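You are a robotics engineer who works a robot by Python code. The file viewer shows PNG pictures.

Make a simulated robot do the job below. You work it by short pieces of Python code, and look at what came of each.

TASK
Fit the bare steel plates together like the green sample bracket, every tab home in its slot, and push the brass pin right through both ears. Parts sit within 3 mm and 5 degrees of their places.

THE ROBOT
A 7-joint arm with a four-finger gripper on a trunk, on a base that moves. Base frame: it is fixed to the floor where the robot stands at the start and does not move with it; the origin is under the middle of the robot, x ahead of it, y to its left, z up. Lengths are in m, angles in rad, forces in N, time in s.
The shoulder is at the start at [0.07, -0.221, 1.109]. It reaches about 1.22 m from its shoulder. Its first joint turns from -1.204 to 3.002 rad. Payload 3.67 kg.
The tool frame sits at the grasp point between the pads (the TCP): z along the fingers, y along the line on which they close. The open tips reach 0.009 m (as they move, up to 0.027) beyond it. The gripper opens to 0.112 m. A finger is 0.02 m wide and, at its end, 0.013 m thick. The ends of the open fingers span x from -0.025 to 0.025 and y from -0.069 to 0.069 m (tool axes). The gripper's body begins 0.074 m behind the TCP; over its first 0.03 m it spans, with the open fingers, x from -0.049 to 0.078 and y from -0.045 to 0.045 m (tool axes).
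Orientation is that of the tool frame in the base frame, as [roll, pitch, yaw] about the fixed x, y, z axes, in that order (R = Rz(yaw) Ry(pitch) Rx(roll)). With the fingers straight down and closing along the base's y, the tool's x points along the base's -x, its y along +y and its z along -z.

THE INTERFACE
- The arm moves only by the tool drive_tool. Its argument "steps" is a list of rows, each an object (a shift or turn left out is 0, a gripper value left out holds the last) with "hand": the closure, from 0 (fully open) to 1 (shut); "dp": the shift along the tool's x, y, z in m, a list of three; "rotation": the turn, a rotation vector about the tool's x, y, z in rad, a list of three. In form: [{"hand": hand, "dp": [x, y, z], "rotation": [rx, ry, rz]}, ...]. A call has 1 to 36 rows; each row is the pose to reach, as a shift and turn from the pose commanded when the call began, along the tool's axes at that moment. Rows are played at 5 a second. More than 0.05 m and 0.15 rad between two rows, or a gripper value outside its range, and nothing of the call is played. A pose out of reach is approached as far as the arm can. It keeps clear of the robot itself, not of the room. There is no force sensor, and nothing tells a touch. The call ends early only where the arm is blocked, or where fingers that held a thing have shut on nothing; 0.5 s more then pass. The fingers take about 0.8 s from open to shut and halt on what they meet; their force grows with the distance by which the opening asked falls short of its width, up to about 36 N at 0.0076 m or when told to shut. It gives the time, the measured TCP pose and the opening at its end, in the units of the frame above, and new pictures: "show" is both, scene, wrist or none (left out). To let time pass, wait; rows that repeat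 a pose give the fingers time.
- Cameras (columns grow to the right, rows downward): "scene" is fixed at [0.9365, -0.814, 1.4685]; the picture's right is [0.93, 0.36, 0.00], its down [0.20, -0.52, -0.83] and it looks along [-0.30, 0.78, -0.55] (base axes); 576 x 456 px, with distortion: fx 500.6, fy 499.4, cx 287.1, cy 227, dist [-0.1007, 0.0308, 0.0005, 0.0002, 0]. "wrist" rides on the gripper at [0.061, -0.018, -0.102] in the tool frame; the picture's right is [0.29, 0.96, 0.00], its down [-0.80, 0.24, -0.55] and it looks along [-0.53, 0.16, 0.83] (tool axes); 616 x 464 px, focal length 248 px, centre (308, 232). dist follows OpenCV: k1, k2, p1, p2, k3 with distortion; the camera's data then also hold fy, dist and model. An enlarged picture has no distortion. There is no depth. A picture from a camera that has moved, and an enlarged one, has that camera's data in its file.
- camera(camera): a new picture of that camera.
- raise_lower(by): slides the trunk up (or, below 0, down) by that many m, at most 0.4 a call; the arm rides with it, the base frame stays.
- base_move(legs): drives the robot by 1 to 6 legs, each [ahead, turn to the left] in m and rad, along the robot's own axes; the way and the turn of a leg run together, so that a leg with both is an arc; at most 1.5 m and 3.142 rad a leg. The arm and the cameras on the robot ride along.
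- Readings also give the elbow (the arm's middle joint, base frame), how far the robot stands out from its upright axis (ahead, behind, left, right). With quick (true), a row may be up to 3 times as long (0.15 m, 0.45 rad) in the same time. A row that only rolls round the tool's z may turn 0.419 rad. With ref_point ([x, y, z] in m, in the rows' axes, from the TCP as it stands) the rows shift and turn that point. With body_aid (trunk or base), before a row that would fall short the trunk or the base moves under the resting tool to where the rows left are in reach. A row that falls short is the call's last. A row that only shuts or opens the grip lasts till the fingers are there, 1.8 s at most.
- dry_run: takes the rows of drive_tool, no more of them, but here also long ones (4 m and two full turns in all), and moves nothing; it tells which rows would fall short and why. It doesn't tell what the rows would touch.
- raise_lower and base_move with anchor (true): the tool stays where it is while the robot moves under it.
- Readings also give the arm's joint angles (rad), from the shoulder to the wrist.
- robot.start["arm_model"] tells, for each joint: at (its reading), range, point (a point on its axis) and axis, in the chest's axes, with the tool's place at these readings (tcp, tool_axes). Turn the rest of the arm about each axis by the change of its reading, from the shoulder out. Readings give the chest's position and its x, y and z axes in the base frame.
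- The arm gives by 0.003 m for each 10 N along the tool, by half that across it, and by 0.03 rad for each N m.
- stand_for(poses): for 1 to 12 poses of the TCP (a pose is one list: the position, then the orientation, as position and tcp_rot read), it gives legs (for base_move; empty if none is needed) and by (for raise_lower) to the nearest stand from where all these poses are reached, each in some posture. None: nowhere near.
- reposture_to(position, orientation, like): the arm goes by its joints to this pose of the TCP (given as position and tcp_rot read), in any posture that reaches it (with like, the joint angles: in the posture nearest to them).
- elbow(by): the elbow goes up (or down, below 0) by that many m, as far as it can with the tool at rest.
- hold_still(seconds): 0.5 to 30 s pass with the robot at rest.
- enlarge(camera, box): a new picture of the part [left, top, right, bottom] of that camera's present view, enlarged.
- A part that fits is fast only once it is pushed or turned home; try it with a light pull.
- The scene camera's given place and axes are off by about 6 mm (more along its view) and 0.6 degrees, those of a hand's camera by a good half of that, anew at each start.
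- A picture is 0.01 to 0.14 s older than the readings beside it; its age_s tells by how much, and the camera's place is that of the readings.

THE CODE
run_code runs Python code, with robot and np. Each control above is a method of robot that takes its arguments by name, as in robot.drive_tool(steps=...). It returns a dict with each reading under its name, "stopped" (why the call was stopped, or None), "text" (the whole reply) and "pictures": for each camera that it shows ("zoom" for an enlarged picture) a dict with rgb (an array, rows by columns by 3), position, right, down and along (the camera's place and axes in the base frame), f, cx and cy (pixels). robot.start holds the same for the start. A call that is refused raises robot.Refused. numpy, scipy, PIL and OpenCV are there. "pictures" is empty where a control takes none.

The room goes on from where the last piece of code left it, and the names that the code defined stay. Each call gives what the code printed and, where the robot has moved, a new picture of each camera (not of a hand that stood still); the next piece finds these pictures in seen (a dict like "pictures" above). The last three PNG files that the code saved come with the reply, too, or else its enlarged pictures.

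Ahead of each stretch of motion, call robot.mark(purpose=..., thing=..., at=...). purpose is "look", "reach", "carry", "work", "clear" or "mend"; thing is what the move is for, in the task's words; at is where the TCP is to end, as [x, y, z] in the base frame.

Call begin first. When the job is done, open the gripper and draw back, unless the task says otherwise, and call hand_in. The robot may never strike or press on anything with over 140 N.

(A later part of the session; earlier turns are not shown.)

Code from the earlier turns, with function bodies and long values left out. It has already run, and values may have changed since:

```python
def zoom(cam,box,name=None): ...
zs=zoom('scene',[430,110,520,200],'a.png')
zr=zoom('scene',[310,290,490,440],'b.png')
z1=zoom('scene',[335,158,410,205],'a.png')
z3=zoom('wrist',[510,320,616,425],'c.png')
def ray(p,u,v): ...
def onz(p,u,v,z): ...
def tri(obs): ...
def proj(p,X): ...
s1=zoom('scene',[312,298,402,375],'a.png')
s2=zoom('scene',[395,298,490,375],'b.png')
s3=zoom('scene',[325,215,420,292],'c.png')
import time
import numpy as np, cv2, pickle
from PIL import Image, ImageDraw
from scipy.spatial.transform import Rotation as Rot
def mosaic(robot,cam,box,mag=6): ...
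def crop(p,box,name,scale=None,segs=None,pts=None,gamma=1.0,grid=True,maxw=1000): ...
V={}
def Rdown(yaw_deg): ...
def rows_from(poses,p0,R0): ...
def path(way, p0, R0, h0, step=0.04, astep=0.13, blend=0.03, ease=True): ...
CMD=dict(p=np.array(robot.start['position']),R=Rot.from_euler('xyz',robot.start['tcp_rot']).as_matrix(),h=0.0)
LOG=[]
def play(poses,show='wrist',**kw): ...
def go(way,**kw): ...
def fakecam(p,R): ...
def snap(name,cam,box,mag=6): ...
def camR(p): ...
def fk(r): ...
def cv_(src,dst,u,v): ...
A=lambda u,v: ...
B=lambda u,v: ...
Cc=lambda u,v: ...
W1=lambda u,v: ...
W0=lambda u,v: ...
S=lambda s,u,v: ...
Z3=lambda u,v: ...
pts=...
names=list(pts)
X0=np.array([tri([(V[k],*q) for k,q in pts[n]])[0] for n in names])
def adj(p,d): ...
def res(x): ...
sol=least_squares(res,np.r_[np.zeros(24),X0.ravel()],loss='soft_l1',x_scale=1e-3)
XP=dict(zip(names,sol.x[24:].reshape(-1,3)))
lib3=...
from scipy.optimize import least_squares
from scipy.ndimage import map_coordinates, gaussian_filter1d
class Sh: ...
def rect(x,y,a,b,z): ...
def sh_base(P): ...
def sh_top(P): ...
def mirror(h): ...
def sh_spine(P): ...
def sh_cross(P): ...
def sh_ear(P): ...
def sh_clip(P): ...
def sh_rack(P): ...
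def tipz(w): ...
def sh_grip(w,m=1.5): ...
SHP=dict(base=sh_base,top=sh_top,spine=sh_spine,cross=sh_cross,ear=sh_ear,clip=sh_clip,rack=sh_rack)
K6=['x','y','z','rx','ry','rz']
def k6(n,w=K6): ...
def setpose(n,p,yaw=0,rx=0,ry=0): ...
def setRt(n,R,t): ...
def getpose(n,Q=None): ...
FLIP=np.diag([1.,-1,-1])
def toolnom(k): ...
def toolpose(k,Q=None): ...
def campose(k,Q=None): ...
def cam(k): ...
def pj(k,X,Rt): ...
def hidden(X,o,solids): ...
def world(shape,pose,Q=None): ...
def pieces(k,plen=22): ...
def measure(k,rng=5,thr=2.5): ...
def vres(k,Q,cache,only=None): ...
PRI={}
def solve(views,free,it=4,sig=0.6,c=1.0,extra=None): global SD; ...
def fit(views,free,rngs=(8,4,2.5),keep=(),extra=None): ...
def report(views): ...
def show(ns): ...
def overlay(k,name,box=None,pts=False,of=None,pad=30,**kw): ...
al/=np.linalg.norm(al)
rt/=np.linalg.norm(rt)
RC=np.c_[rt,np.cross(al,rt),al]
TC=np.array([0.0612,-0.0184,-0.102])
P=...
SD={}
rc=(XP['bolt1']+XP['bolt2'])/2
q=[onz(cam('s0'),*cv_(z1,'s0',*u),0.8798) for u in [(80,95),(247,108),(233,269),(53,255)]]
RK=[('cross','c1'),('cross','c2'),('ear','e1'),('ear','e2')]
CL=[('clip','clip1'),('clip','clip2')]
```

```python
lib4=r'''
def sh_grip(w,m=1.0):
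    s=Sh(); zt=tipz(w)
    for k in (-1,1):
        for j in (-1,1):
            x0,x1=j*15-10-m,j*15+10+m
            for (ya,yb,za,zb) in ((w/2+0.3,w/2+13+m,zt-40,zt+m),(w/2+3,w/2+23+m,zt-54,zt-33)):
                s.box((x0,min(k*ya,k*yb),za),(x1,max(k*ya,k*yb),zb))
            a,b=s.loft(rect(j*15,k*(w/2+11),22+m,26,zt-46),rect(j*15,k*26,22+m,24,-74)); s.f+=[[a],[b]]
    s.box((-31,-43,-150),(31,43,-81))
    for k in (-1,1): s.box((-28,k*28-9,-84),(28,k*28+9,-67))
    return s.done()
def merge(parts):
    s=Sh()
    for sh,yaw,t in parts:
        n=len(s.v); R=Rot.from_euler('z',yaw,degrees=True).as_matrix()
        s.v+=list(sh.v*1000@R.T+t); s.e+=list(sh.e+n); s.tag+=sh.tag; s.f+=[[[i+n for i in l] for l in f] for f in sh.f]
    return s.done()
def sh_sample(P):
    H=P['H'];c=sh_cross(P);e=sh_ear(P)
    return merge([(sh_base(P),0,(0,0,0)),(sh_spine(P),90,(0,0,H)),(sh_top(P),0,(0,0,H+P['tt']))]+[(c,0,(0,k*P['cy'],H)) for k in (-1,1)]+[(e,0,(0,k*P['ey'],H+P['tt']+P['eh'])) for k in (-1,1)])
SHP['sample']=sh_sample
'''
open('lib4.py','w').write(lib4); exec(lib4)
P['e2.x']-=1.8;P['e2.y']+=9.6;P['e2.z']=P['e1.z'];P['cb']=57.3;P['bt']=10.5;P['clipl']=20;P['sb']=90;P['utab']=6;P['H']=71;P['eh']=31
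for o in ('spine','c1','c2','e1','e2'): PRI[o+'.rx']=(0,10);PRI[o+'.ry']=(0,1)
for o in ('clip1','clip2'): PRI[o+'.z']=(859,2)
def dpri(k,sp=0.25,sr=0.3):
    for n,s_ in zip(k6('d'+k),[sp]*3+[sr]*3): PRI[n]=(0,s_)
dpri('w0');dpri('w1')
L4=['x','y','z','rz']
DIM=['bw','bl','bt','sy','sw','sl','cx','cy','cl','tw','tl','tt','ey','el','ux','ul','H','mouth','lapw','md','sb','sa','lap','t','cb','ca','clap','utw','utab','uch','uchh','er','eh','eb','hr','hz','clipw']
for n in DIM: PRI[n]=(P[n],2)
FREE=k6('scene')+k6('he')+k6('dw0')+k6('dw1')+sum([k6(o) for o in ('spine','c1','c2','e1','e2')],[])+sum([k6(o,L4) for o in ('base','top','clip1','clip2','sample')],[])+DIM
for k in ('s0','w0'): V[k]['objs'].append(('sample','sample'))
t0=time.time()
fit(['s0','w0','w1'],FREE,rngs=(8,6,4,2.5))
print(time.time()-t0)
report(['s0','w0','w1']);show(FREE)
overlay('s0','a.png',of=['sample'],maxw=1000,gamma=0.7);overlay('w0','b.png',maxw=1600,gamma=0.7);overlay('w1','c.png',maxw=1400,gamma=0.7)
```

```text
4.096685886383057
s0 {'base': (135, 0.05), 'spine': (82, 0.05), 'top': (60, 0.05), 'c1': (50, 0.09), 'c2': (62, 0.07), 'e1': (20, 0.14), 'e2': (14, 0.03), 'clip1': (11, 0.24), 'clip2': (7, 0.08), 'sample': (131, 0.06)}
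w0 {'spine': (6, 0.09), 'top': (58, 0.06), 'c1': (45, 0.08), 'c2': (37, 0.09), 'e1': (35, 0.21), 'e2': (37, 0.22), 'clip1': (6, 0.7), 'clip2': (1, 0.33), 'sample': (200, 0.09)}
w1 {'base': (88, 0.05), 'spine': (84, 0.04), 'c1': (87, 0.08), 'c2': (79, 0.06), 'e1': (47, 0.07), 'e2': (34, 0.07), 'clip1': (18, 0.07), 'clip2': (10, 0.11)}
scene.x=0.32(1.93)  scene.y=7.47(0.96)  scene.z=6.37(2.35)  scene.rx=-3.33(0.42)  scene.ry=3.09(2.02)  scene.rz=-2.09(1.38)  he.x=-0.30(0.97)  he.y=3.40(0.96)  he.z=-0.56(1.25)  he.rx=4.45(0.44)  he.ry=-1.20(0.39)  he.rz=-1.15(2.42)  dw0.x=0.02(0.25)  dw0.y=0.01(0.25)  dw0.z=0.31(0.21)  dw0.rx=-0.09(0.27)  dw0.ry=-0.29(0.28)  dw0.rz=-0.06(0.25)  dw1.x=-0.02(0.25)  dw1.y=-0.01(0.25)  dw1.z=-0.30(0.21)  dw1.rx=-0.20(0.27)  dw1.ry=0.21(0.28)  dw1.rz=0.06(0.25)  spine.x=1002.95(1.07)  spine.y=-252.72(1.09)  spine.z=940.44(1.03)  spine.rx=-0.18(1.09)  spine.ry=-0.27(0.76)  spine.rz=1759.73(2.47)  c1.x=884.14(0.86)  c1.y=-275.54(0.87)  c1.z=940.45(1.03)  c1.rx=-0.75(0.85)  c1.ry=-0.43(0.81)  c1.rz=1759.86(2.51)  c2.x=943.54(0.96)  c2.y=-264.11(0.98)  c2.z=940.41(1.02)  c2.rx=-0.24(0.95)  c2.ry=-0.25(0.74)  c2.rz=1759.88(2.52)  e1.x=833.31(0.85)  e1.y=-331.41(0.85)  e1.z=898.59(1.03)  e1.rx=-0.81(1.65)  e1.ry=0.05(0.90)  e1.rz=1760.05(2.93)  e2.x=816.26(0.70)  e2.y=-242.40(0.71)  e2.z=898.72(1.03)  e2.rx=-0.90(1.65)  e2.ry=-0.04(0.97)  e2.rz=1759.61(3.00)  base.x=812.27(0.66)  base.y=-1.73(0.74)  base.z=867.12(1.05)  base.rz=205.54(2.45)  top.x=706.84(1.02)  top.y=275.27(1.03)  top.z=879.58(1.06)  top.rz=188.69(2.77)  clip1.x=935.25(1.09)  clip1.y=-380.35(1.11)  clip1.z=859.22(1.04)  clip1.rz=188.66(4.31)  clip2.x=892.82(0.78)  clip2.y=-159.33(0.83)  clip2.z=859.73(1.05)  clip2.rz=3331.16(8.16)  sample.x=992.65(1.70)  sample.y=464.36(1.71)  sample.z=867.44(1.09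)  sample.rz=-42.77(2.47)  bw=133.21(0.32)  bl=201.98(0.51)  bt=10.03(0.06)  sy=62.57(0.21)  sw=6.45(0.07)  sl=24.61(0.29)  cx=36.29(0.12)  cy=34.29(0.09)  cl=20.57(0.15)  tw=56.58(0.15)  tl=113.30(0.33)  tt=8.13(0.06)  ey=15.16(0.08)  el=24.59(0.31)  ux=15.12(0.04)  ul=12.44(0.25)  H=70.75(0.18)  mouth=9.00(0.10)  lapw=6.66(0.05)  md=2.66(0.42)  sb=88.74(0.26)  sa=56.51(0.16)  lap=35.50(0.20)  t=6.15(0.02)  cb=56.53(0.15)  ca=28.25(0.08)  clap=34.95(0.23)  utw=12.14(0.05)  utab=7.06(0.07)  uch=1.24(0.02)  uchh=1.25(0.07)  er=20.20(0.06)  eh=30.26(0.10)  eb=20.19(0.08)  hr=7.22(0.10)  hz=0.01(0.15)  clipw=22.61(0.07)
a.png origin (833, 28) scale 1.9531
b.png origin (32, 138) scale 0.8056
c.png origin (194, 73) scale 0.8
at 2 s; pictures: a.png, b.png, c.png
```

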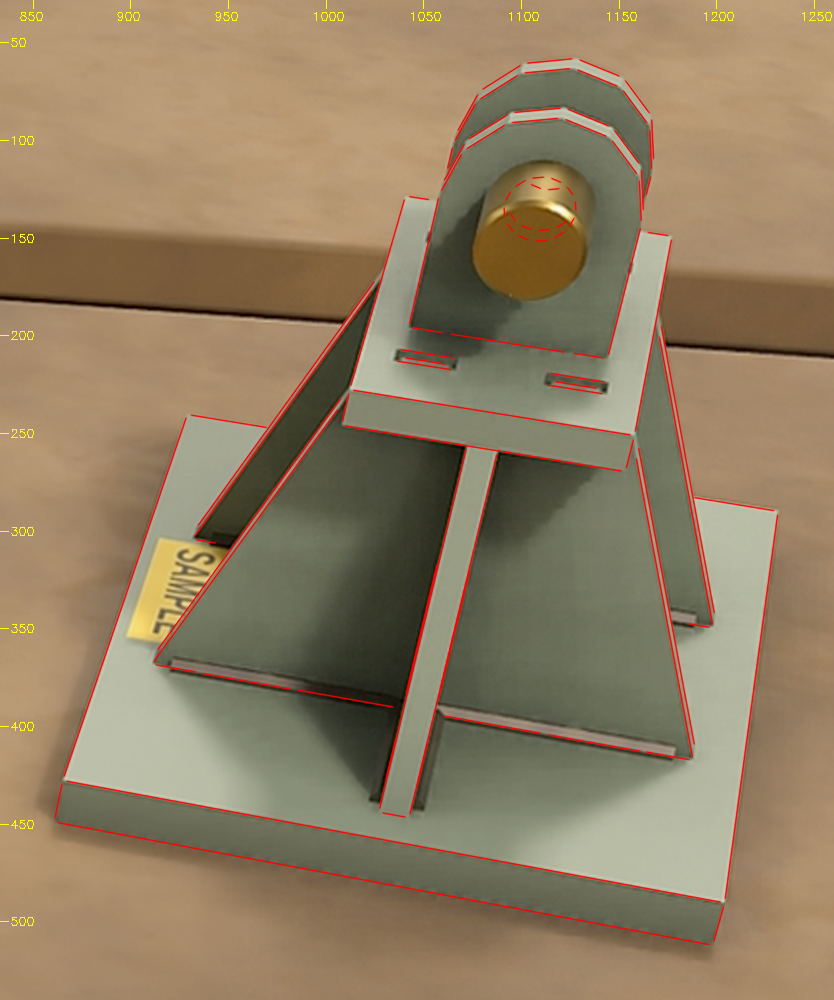

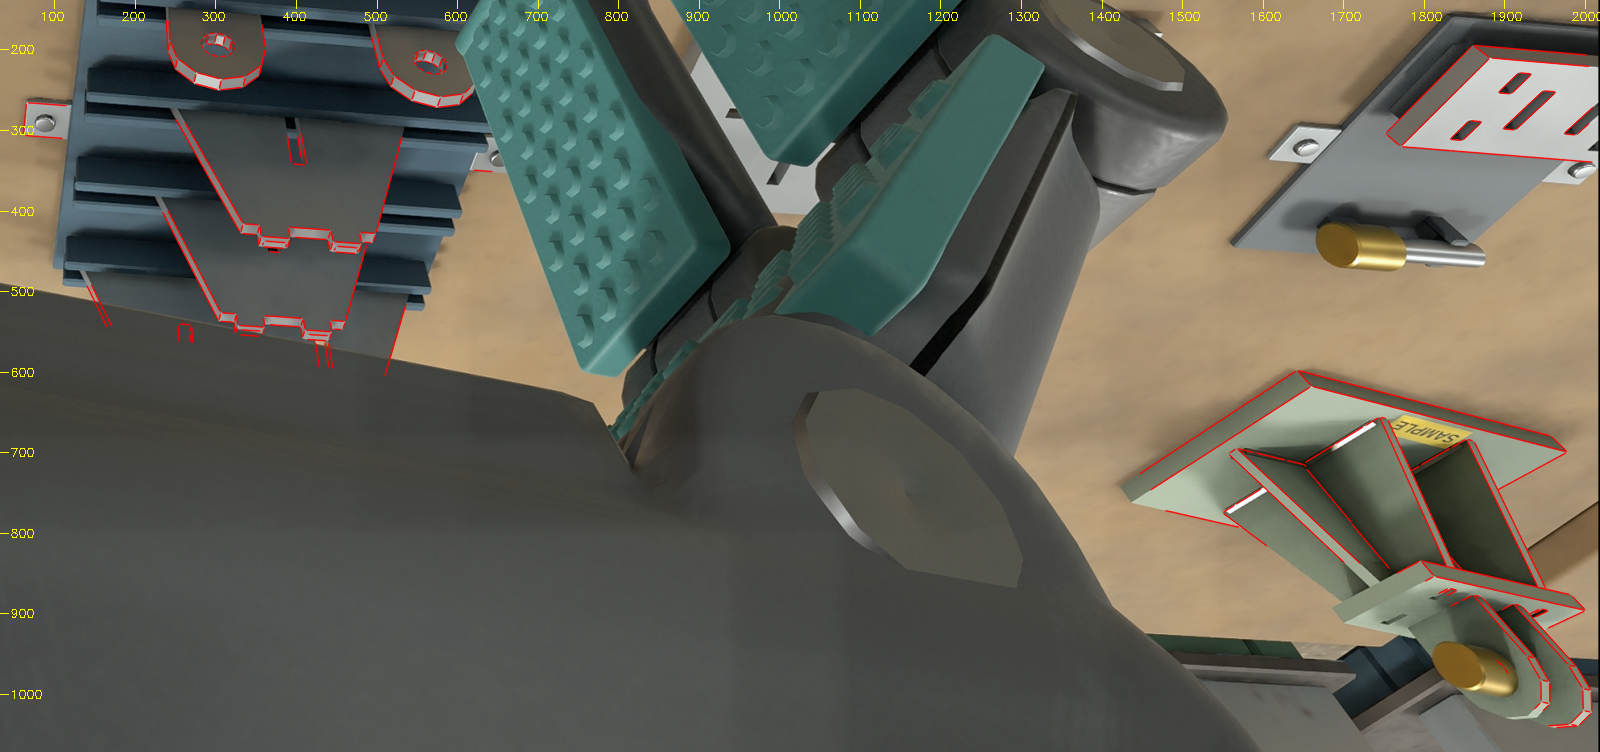

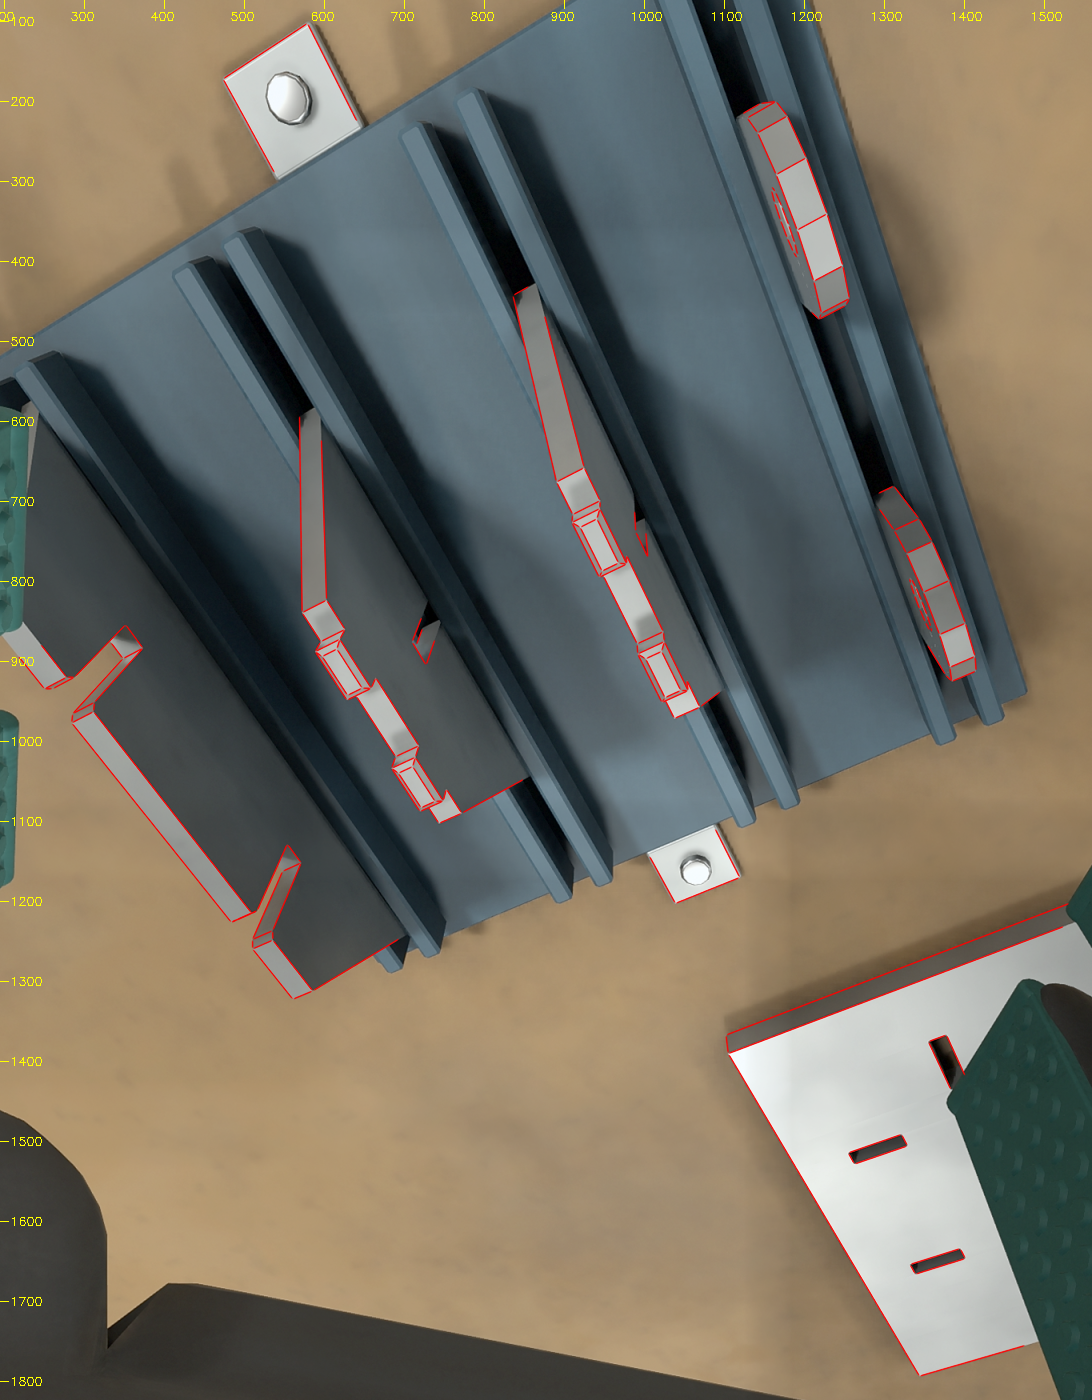

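```python
gz=[zoom('wrist',b) for b in ([0,110,103,188],[92,265,195,343],[460,235,563,313],[422,325,525,403])]
im=np.vstack([np.hstack([gz[0]['rgb'],gz[2]['rgb']]),np.hstack([gz[1]['rgb'],gz[3]['rgb']])])
Image.fromarray((255*(im/255.)**0.6).astype(np.uint8)).save('a.png');print(im.shape)
ims=[]
for cx_,cy_ in [(85,412),(461,468),(607,735)]:
    ims.append(cv2.resize(V['s1']['rgb'][cy_-50:cy_+50,cx_-50:cx_+50],None,fx=4,fy=4,interpolation=cv2.INTER_CUBIC))
Image.fromarray((255*(np.hstack(ims)/255.)**0.6).astype(np.uint8)).save('b.png')
```

```text
(928, 1232, 3)
at 2 s; pictures: a.png, b.png
```

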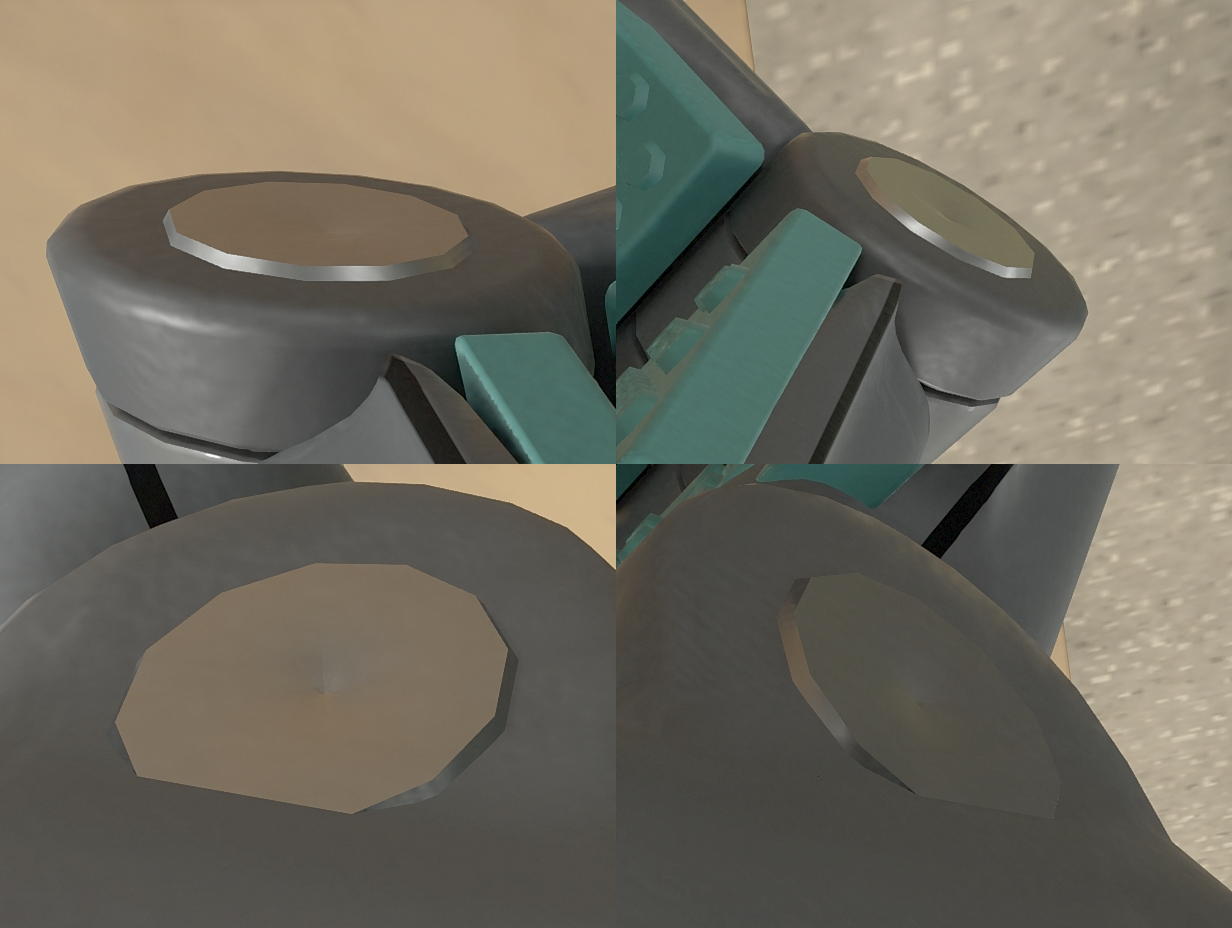

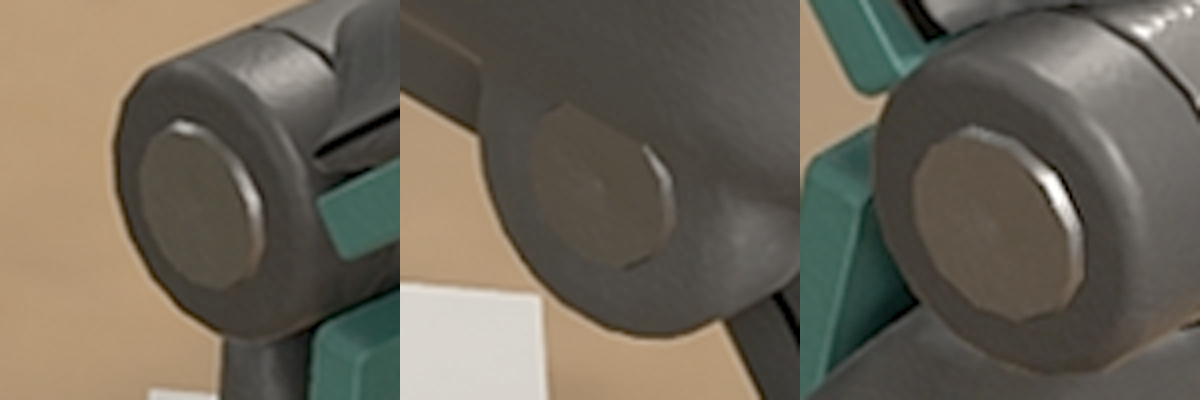

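```python
caps=[('w1',cv_(gz[0],'w1',322,221),'k',-1),('w1',cv_(gz[2],'w1',336,210),'k',1),('w1',cv_(gz[1],'w1',325,225),'p',-1),('w1',cv_(gz[3],'w1',305,236),'p',1),
('s1',np.array([83.8,415]),'k',1),('s1',np.array([460.3,464.5]),'p',-1),('s1',np.array([604.8,742]),'k',-1)]
R,t=toolpose('w1')
for a,b in ((0,6),(1,4),(2,5)):
    X,e=tri([(cam('w1'),*caps[a][1]),(cam('s1'),*caps[b][1])]); print(R.T@(X-t)*1000,e[0]*1000)
P.update({'g.kx':26,'g.ky':68,'g.kz':-35,'g.px':29,'g.py':28,'g.pz':-76})
GP=['g.kx','g.ky','g.kz','g.px','g.py','g.pz']
def capres(Q):
    R,t=toolpose('w1',Q);out=[]
    for k,u,n,s_ in caps:
        X=np.array([Q['g.%sx'%n],s_*Q['g.%sy'%n],Q['g.%sz'%n]])*1e-3
        out.append((pj(k,(R@X+t)[None],campose(k,Q))[0]-u)/(2.5 if k=='w1' else 0.8))
    return np.concatenate(out)
PRI['bl']=(200.1,0.1)
def dpri(k,sp=0.7,sr=1.5):
    for n,s_ in zip(k6('d'+k),[sp]*3+[sr]*3): PRI[n]=(0,s_)
dpri('w0');dpri('w1')
solve(['s0','w0','w1'],FREE+GP,extra=capres,it=8)
fit(['s0','w0','w1'],FREE+GP,rngs=(3,2.5),extra=capres)
report(['s0','w0','w1']);show(FREE+GP);print(capres(P))
for k in ('w0','w1'): R,t=toolpose(k); print(t,Rot.from_matrix(R).as_euler('xyz'),V[k]['tcp'],V[k]['rpy'])
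```

```text
[ 26.3648 -71.0449 -39.5321] 0.06192380862691374
[ 26.9116  67.6978 -40.0937] 0.09810677409740412
[ 25.9924 -29.5831 -77.7386] 0.037253894113893224
s0 {'base': (135, 0.04), 'spine': (80, 0.05), 'top': (60, 0.04), 'c1': (51, 0.06), 'c2': (62, 0.06), 'e1': (13, 0.07), 'e2': (10, 0.04), 'clip1': (11, 0.12), 'clip2': (7, 0.06), 'sample': (129, 0.07)}
w0 {'spine': (6, 0.01), 'top': (58, 0.06), 'c1': (45, 0.08), 'c2': (37, 0.1), 'e1': (34, 0.2), 'e2': (36, 0.16), 'clip1': (6, 0.8), 'sample': (233, 0.08)}
w1 {'base': (88, 0.06), 'spine': (88, 0.04), 'c1': (87, 0.07), 'c2': (80, 0.05), 'e1': (58, 0.11), 'e2': (42, 0.18), 'clip1': (18, 0.04), 'clip2': (10, 0.1)}
scene.x=-0.29(1.27)  scene.y=7.56(0.95)  scene.z=11.94(0.96)  scene.rx=-4.29(0.44)  scene.ry=3.01(1.18)  scene.rz=-1.38(0.85)  he.x=-0.34(0.93)  he.y=4.78(0.13)  he.z=1.22(1.10)  he.rx=4.73(0.80)  he.ry=-0.48(1.10)  he.rz=-0.48(1.10)  dw0.x=0.42(0.56)  dw0.y=0.26(0.59)  dw0.z=0.19(0.51)  dw0.rx=-1.24(0.83)  dw0.ry=-1.16(1.07)  dw0.rz=-0.20(1.02)  dw1.x=-0.40(0.51)  dw1.y=-0.24(0.62)  dw1.z=-0.26(0.50)  dw1.rx=-0.67(1.02)  dw1.ry=1.02(0.92)  dw1.rz=0.33(1.02)  spine.x=1000.32(0.78)  spine.y=-253.27(0.76)  spine.z=940.32(0.99)  spine.rx=0.18(1.19)  spine.ry=0.08(0.71)  spine.rz=1759.73(1.46)  c1.x=882.38(0.76)  c1.y=-275.84(0.66)  c1.z=940.42(0.99)  c1.rx=0.05(0.89)  c1.ry=-0.08(0.81)  c1.rz=1759.47(1.55)  c2.x=941.33(0.77)  c2.y=-264.56(0.71)  c2.z=940.40(0.99)  c2.rx=0.19(0.97)  c2.ry=0.07(0.74)  c2.rz=1759.60(1.55)  e1.x=831.84(0.78)  e1.y=-331.32(0.64)  e1.z=898.87(0.99)  e1.rx=1.03(1.27)  e1.ry=0.20(0.91)  e1.rz=1759.19(2.05)  e2.x=814.92(0.75)  e2.y=-242.90(0.62)  e2.z=898.90(0.99)  e2.rx=2.76(1.49)  e2.ry=-0.06(0.97)  e2.rz=1758.59(2.31)  base.x=811.09(0.79)  base.y=-4.26(0.65)  base.z=867.45(1.00)  base.rz=205.20(1.43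)  top.x=706.48(0.97)  top.y=270.96(0.83)  top.z=879.44(1.04)  top.rz=188.54(1.93)  clip1.x=933.00(0.81)  clip1.y=-379.95(0.72)  clip1.z=859.84(0.99)  clip1.rz=188.44(3.79)  clip2.x=890.99(0.76)  clip2.y=-160.55(0.73)  clip2.z=859.98(1.02)  clip2.rz=3330.33(7.91)  sample.x=990.29(1.18)  sample.y=458.37(1.06)  sample.z=867.23(1.08)  sample.rz=-42.90(1.46)  bw=132.22(0.12)  bl=200.14(0.10)  bt=9.96(0.06)  sy=62.00(0.15)  sw=6.40(0.06)  sl=24.37(0.28)  cx=36.02(0.08)  cy=34.02(0.03)  cl=20.42(0.15)  tw=56.17(0.09)  tl=112.24(0.19)  tt=8.09(0.05)  ey=15.01(0.06)  el=24.41(0.30)  ux=15.00(0.03)  ul=12.36(0.24)  H=70.23(0.10)  mouth=8.93(0.10)  lapw=6.60(0.05)  md=2.66(0.42)  sb=88.11(0.15)  sa=56.05(0.09)  lap=35.28(0.18)  t=6.10(0.01)  cb=56.09(0.09)  ca=28.05(0.04)  clap=34.74(0.22)  utw=12.05(0.05)  utab=7.01(0.07)  uch=1.23(0.02)  uchh=1.23(0.07)  er=20.06(0.03)  eh=30.03(0.08)  eb=20.07(0.08)  hr=7.14(0.10)  hz=-0.04(0.14)  clipw=22.44(0.05)  g.kx=26.75(0.93)  g.ky=69.18(0.15)  g.kz=-38.25(1.09)  g.px=26.44(0.95)  g.py=28.03(0.13)  g.pz=-76.32(1.10)
[ 0.1212 -0.0084 -0.4484  0.1227 -0.2654  0.0012 -0.1279 -0.5279 -0.6729 -0.8291  0.1409 -0.9261 -0.2977  0.169 ]
[ 0.5727 -0.4584  1.1695] [-3.1416  0.0009  3.1399] [ 0.5739 -0.4587  1.1685] [-3.141  0.001  3.141]
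[ 0.8856 -0.2982  1.0817] [-3.1401 -0.0021 -2.1344] [ 0.8857 -0.2978  1.0825] [-3.139 -0.002 -2.132]
at 2 s; pictures: none, as the robot has not moved
```

```python
def tipz(w): return -29+np.sqrt(56.1**2-(w/2-14.9)**2)
BIAS=dict(p=np.zeros(3),r=np.zeros(3))
def setbias(k,g=1.0):
    R,t=toolpose(k); bp=t-V[k]['cp']; br=Rot.from_matrix(R@V[k]['cR'].T).as_rotvec()
    BIAS['p']+=g*(bp-BIAS['p']); BIAS['r']+=g*(br-BIAS['r']); print('bias',k,bp*1000,br*1000)
def unb(p,R,h=None): return (np.array(p)-BIAS['p'],Rot.from_rotvec(-BIAS['r']).as_matrix()@R,h)
def goa(way,**kw): return go([unb(*w) for w in way],**kw)
setbias('w1'); BIAS['r']*=0.5
UP=np.array([0,0,1.])
Rs,ts=getpose('spine'); Rg=Rdown(180+np.degrees(P['spine.rz']/1000))
r=goa([(ts+UP*0.075,Rg,0.70),(ts+UP*0.040,Rg,0.70)],step=0.035)
snap('w2','wrist',[130,0,480,345])
V['w2'].update(objs=[('base','base'),('spine','spine')]+RK+CL,occ=[('rack','rack')],grip=('w2',r['gripper_width']*1000)); dpri('w2')
fit(['w2'],k6('dw2'),rngs=(15,8,4,2.5)); report(['w2']); show(k6('dw2'))
overlay('w2','a.png',[0,0,9999,9999],maxw=1200,gamma=0.7)
```

```text
bias w1 [-2.4139  1.8284  1.747 ] [-2.5787 -0.1566 -5.1326]
rows 8 t 4.5 stopped None pos [1.0017, -0.2543, 0.9794] w 0.0336 err mm [-1.029   0.8012  0.8231] rot err mrad [1.3525 2.0548 0.2956]
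w2 {'base': (3, 0.31), 'spine': (220, 0.08), 'c1': (52, 0.13), 'c2': (59, 0.06), 'e2': (23, 0.47), 'clip1': (11, 0.59)}
dw2.x=0.33(0.01)  dw2.y=-0.51(0.02)  dw2.z=0.33(0.02)  dw2.rx=-0.06(0.24)  dw2.ry=-2.17(0.15)  dw2.rz=-0.76(0.09)
a.png origin (0, 0) scale 0.5703
at 5 s; pictures: scene, wrist, a.png
```

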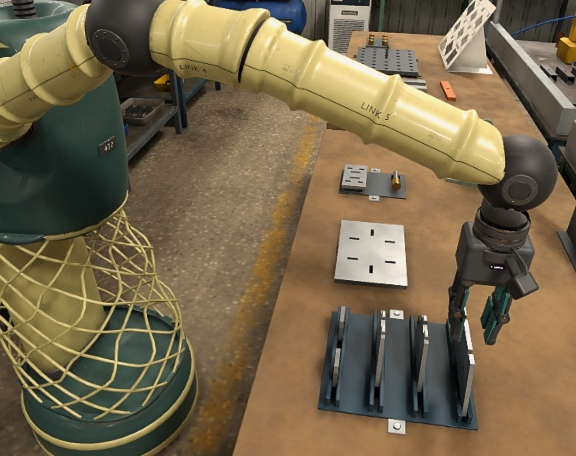

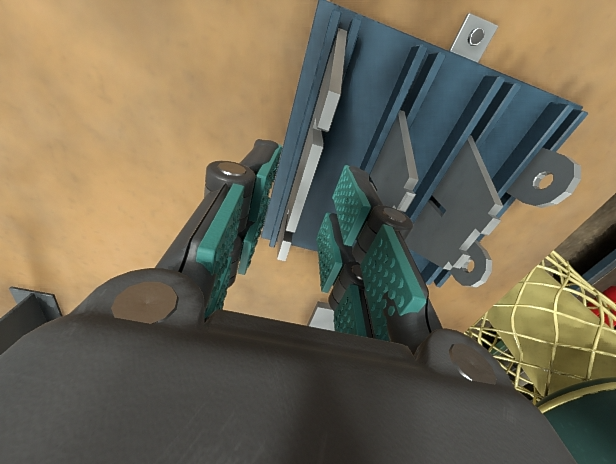

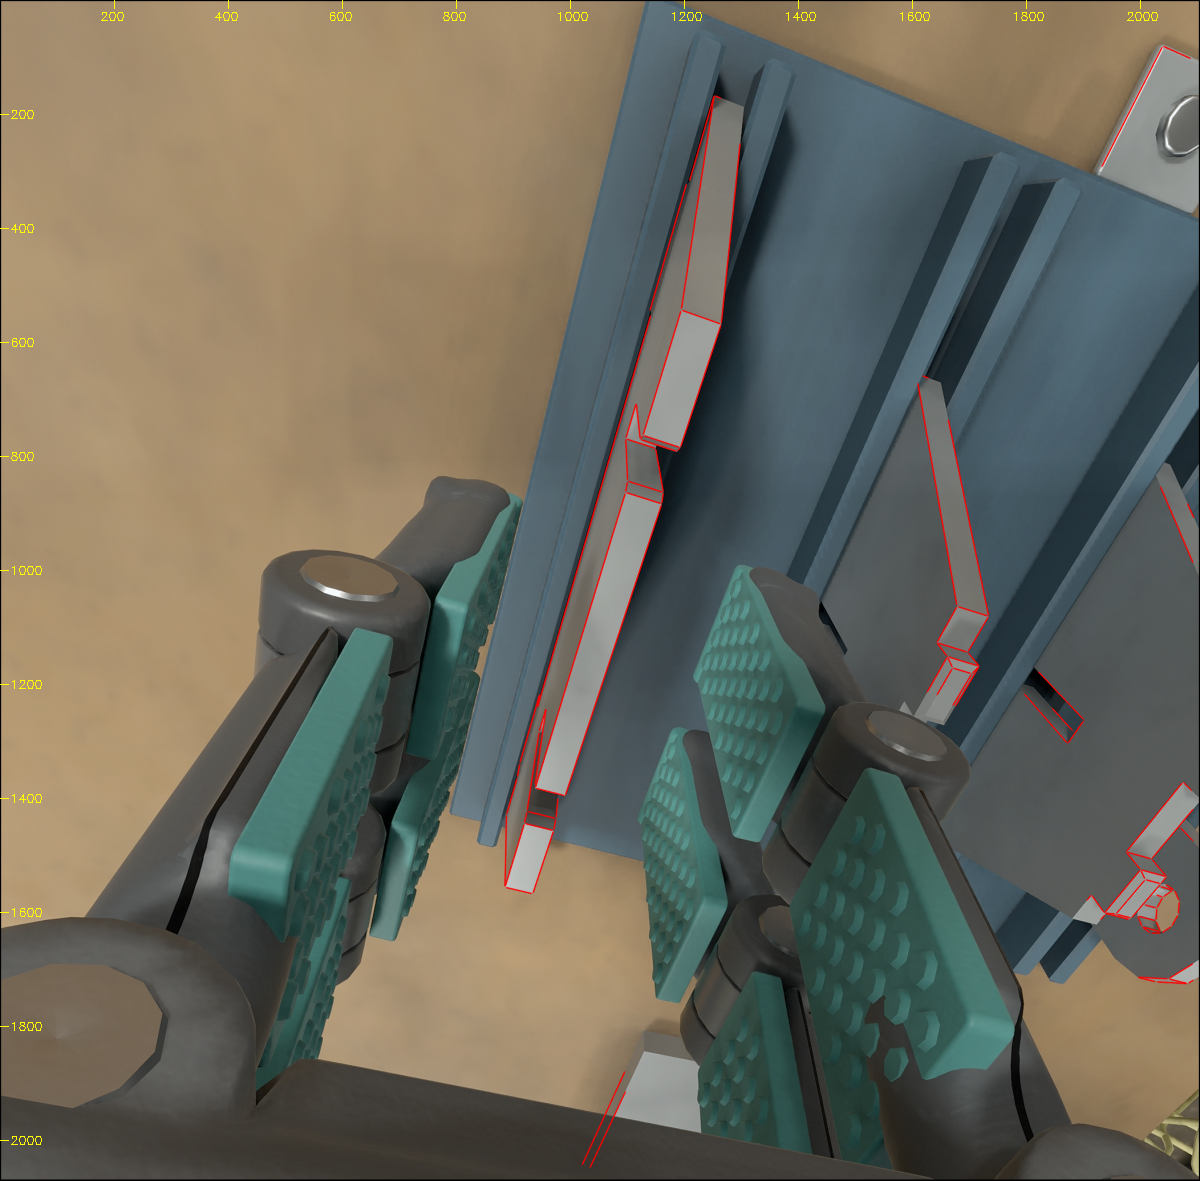

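```python
CAL=['s0','w0','w1','w2']; FREE+=k6('dw2')
fit(CAL,FREE+GP,rngs=(2.5,),extra=capres)
report(CAL);show(k6('he')+k6('scene')+k6('dw0')+k6('dw1')+k6('dw2')+k6('spine')+k6('base',L4)+GP)
def rel(k,o):
    R,t=toolpose(k); Ro,to=getpose(o); return Ro.T@(t-to)*1000, Rot.from_matrix(Ro.T@R@FLIP).as_euler('xyz',degrees=True)
print(rel('w2','spine'))
def ontool(k,u,v,ax,val,tk=None):
    o,d=ray(cam(k),u,v); R,t=toolpose(tk or k); o=R.T@(o-t)*1000; d=R.T@d; return o+d*(val-o[ax])/d[ax]
crop(V['w2'],[1080,950,1500,1800],'a.png',1.4,gamma=0.7)
snap('s2','scene',[435,270,525,385]); 
R,t=toolpose('w2'); segs=[]
for s_ in (-1,1):
  for j in (-1,1):
    q=np.array([[j*5,s_*16.8,tipz(33.6)],[j*25,s_*16.8,tipz(33.6)],[j*25,s_*16.8,tipz(33.6)-40],[j*5,s_*16.8,tipz(33.6)-40]])*1e-3@R.T+t
    segs.append(q)
for k,n,b,sc in (('w2','a.png',[1080,950,1500,1800],1.4),('s2','b.png',[0,0,999,999],1.6)):
    crop(V[k],b,n,sc,segs=[(u[i],u[(i+1)%4]) for u in [proj(cam(k),q) for q in segs] for i in range(4)],gamma=0.7)
```

```text
s0 {'base': (135, 0.04), 'spine': (80, 0.05), 'top': (60, 0.04), 'c1': (51, 0.05), 'c2': (62, 0.06), 'e1': (12, 0.09), 'e2': (11, 0.04), 'clip1': (11, 0.16), 'clip2': (7, 0.09), 'sample': (129, 0.08)}
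w0 {'spine': (6, 0.02), 'top': (58, 0.06), 'c1': (43, 0.12), 'c2': (37, 0.09), 'e1': (34, 0.17), 'e2': (36, 0.15), 'clip1': (6, 0.79), 'sample': (237, 0.09)}
w1 {'base': (88, 0.05), 'spine': (86, 0.06), 'c1': (87, 0.05), 'c2': (80, 0.06), 'e1': (58, 0.11), 'e2': (41, 0.15), 'clip1': (18, 0.05), 'clip2': (10, 0.13)}
w2 {'base': (3, 0.04), 'spine': (220, 0.06), 'c1': (52, 0.04), 'c2': (59, 0.04), 'e2': (23, 0.26), 'clip1': (11, 0.02)}
he.x=-0.12(0.68)  he.y=4.82(0.12)  he.z=1.10(1.06)  he.rx=5.03(0.72)  he.ry=-0.30(0.91)  he.rz=-0.33(1.06)  scene.x=-0.41(0.98)  scene.y=7.55(0.93)  scene.z=12.08(0.92)  scene.rx=-4.22(0.39)  scene.ry=2.90(1.08)  scene.rz=-1.35(0.77)  dw0.x=0.51(0.54)  dw0.y=0.25(0.55)  dw0.z=0.14(0.44)  dw0.rx=-0.94(0.77)  dw0.ry=-1.21(0.92)  dw0.rz=0.05(0.86)  dw1.x=-0.49(0.42)  dw1.y=-0.01(0.43)  dw1.z=-0.36(0.41)  dw1.rx=-0.29(0.86)  dw1.ry=1.24(0.81)  dw1.rz=0.58(0.84)  dw2.x=0.04(0.54)  dw2.y=-0.23(0.48)  dw2.z=0.17(0.42)  dw2.rx=-0.02(0.93)  dw2.ry=-1.29(0.84)  dw2.rz=-0.47(0.85)  spine.x=1000.07(0.47)  spine.y=-253.25(0.65)  spine.z=940.34(0.99)  spine.rx=0.96(0.63)  spine.ry=0.23(0.54)  spine.rz=1759.84(1.27)  base.x=810.83(0.55)  base.y=-4.24(0.56)  base.z=867.46(1.00)  base.rz=205.26(1.30)  g.kx=26.99(0.69)  g.ky=69.17(0.14)  g.kz=-38.38(1.06)  g.px=26.69(0.70)  g.py=28.01(0.13)  g.pz=-76.45(1.06)
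(array([-1.5299, -1.2435, 38.7435]), array([   0.0081,    0.2589, -179.9655]))
a.png origin (1080, 950) scale 1.4
a.png origin (1080, 950) scale 1.4
b.png origin (0, 0) scale 1.6
at 5 s; pictures: a.png, b.png
```

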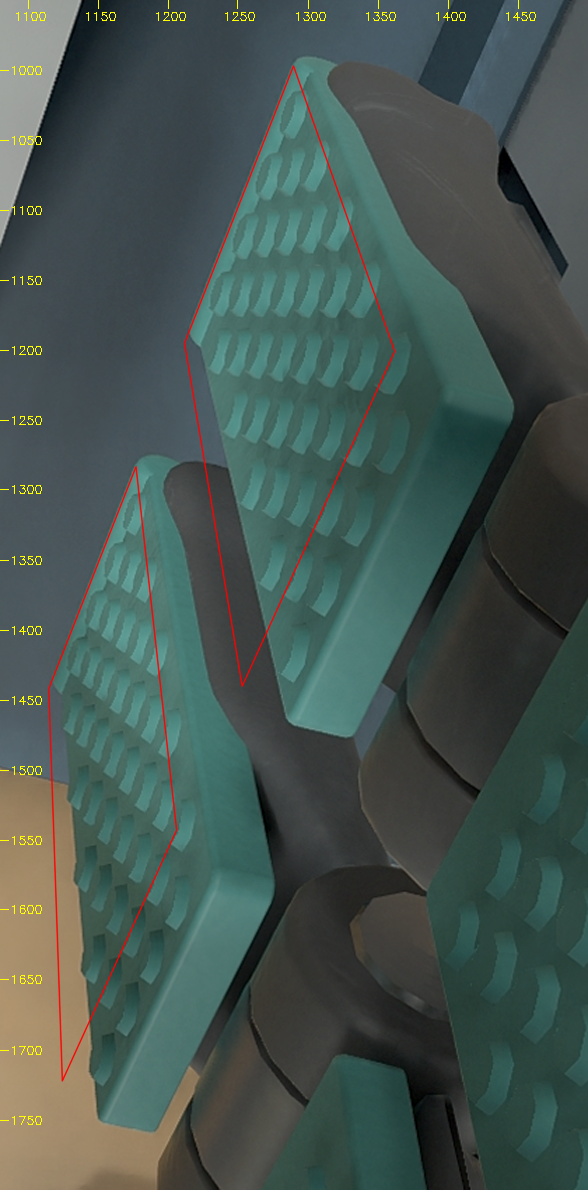

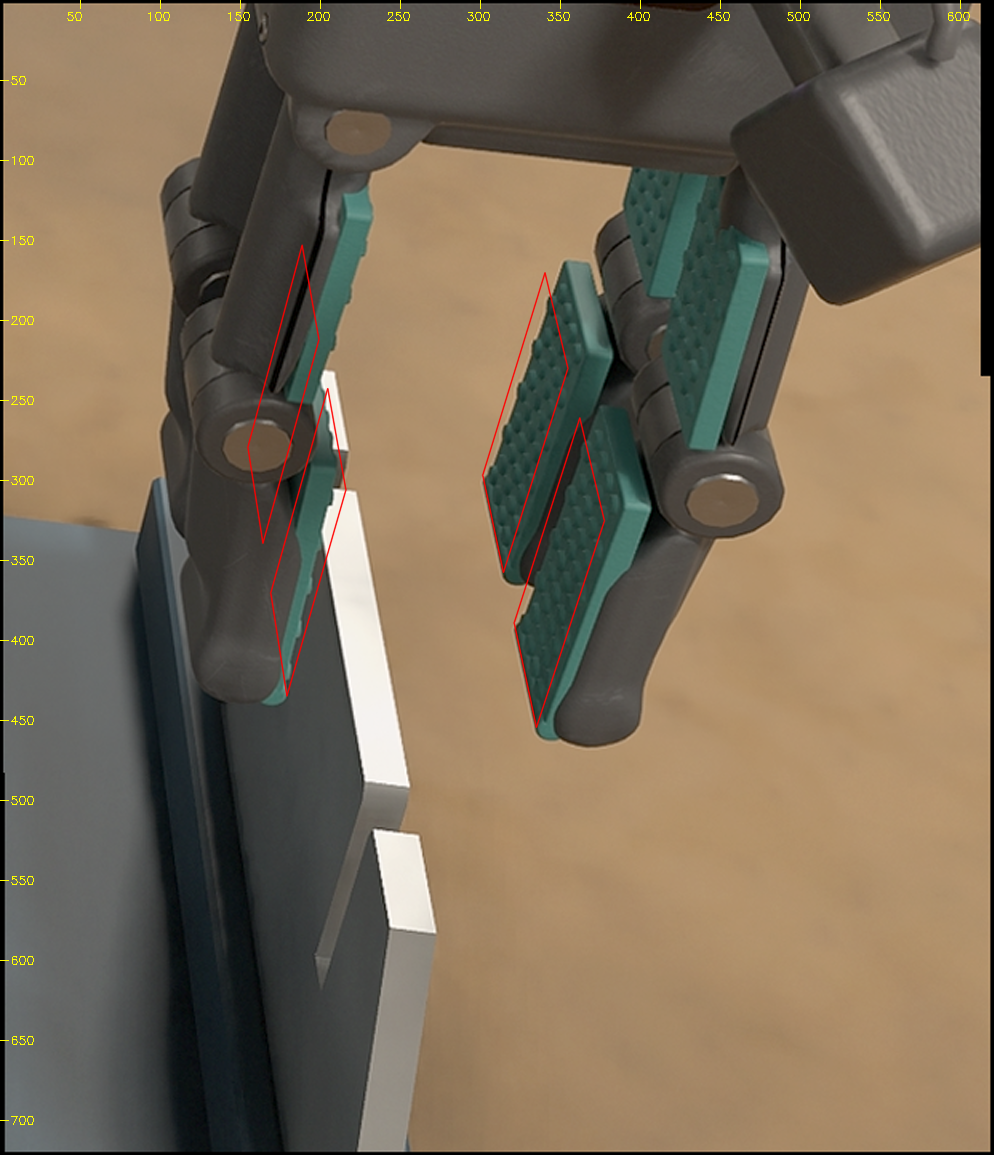

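```python
setbias('w2')
Rs,ts=getpose('spine')
ps=path([unb(ts-UP*0.002,Rg,0.78)],CMD['p'],CMD['R'],CMD['h'],step=0.02)
ps.append((ps[-1][0],ps[-1][1],1.0))
r=play(ps)
def look(k,objs,occ=[],wbox=[130,0,480,345],sbox=None,w=None):
    w=w or LOG[-1]['r']['gripper_width']*1000
    snap(k,'wrist',wbox); V[k].update(objs=list(objs),occ=list(occ),grip=(k,w)); dpri(k)
    if sbox:
        s='s'+k[1:]; snap(s,'scene',sbox); V[s].update(objs=list(objs),occ=list(occ),grip=(k,w))
look('w3',RK+CL,[('rack','rack'),('spine','spine')],wbox=[230,0,616,345],sbox=[425,285,520,420])
fit(['w3'],k6('dw3'),rngs=(15,8,4,2.5)); report(['w3']); show(k6('dw3')); print(rel('w3','spine'))
for k in ('w3','s3'): V[k]['objs'].append(('spine','spine'));V[k]['occ'].pop()
overlay('w3','a.png',[0,0,9999,9999],maxw=1200,gamma=0.7);overlay('s3','b.png',[0,0,9999,9999],maxw=1100,gamma=0.7)
```

```text
bias w2 [-1.1189  0.6022  0.5095] [ 2.7694  1.5363 -1.8641]
rows 5 t 6.1 stopped None pos [1.0008, -0.2525, 0.9397] w 0.0061 err mm [-0.3854  1.3479  1.8657] rot err mrad [0.5008 2.7236 0.9891]
w3 {'c1': (163, 0.09), 'c2': (102, 0.07), 'e1': (55, 0.29), 'e2': (36, 0.15), 'clip1': (17, 0.1)}
dw3.x=0.00(0.02)  dw3.y=0.23(0.01)  dw3.z=-0.90(0.02)  dw3.rx=-0.89(0.13)  dw3.ry=1.73(0.12)  dw3.rz=2.84(0.10)
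(array([ 0.9455,  0.561 , -1.7364]), array([  -0.0688,   -0.1069, -179.9454]))
a.png origin (0, 0) scale 0.5177
b.png origin (0, 0) scale 1.2941
at 6 s; pictures: scene, wrist, a.png, b.png
```

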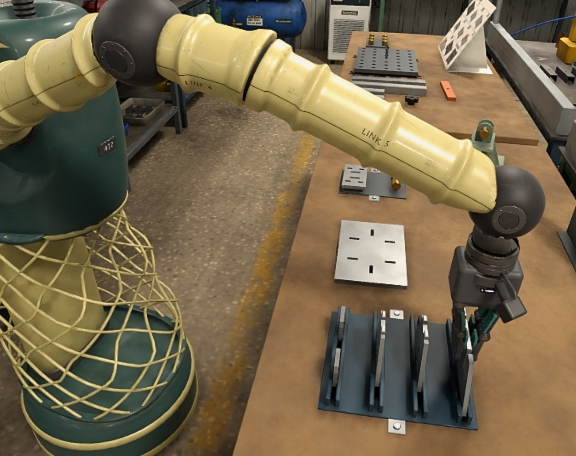

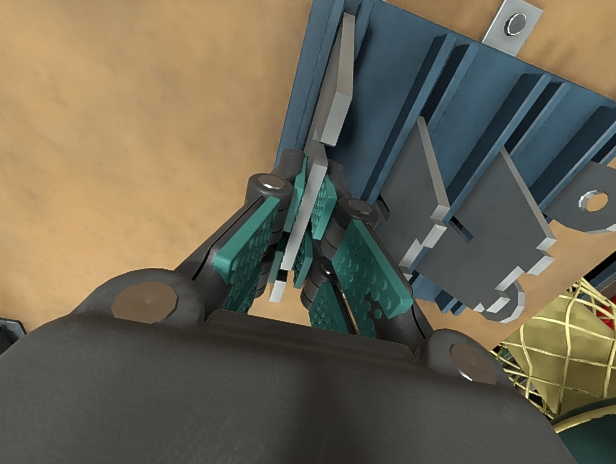

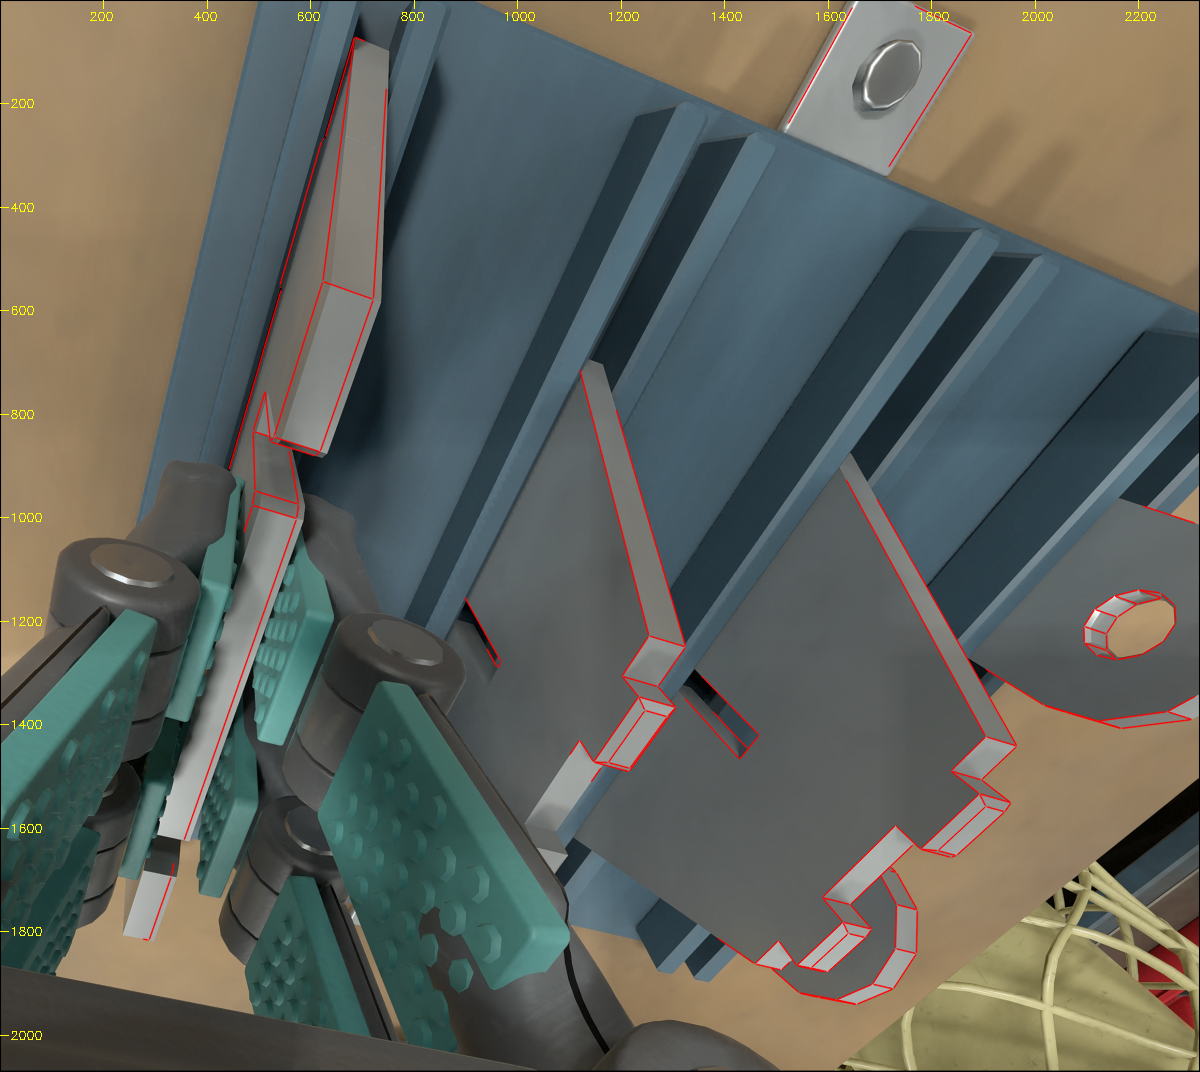

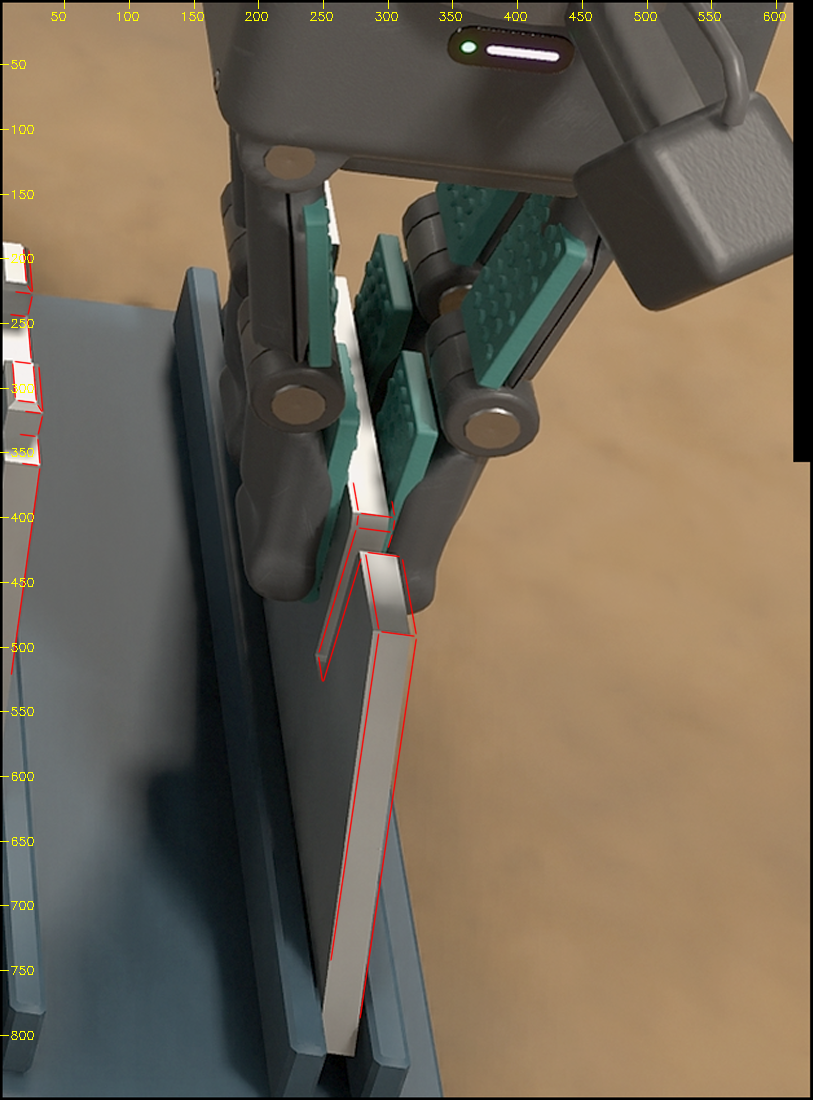

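```python
P.update(tab=9,chh=1.2,ch=1.2,stw=24,ctw=20,etw=24,etab=7,rp=60,rg=7,rh=24,rw=220,rl=200)
setpose('rack',(getpose('clip1')[1]+getpose('clip2')[1])/2*[1,1,0]+[0,0,0.8612],np.degrees(P['spine.rz']/1000)-90)
Rb,tb=getpose('base'); Rk,_=getpose('rack'); byaw=np.degrees(P['base.rz']/1000)
setbias('w3',0.5)
goal=tb+UP*(0.070-0.002)
robot.mark(purpose='carry',thing='steel spine plate',at=goal.tolist())
Rp=Rdown(byaw+270)
r=goa([(ts+UP*0.065,Rg,1),(ts+Rk@[-0.03,0.16,0.065],Rdown(byaw+269.5),1),(goal+UP*0.05,Rp,1),(goal+UP*0.017,Rp,1)],step=0.035,blend=0.03)
setpose('sph',[0.001,0,0.002],180)
look('w4',[('base','base'),('spine','sph@w4')],wbox=[130,0,560,345],sbox=[325,200,420,292])
fit(['w4','s4'],k6('dw4')+k6('sph'),rngs=(15,8,4,2.5)); report(['w4','s4']); show(k6('dw4')+k6('sph'))
def relo(a,b):
    R,t=getpose(a); Ro,to=getpose(b); return Ro.T@(t-to)*1000, Rot.from_matrix(Ro.T@R).as_euler('xyz',degrees=True)
print(relo('sph@w4','base'))
overlay('w4','a.png',[0,0,9999,9999],maxw=1300,gamma=0.8);overlay('s4','b.png',[0,0,9999,9999],maxw=1100,gamma=0.8)
```

```text
bias w3 [-1.8492  1.4248  0.7734] [ 0.3058  3.2617 -0.8145]
rows 14 t 7.4 stopped stopped in row 4: the held thing left the tool; the commanded pose is now the measured one pos [0.9832, -0.2091, 1.0045] w 0.0 err mm [ 170.8882 -203.8495   52.6792] rot err mrad [ -0.7219   3.554  -14.8066]
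w4 {'sph@w4': (1, 0.0)}
s4 {'base': (135, 0.23)}
dw4.x=0.00(0.70)  dw4.y=-0.00(0.70)  dw4.z=0.00(0.70)  dw4.rx=-0.00(1.50)  dw4.ry=0.00(1.50)  dw4.rz=0.00(1.50)  sph.x=10.38(5.00)  sph.y=3.95(0.71)  sph.z=-3.77(4.99)  sph.rx=63.52(30.00)  sph.ry=-112.10(30.00)  sph.rz=3133.67(29.76)
(array([ 130.465 , -244.4269,  134.5249]), array([ 3.6927, -6.356 , 88.6267]))
a.png origin (0, 0) scale 0.5031
b.png origin (0, 0) scale 1.855
at 7 s; pictures: scene, wrist, a.png, b.png
```

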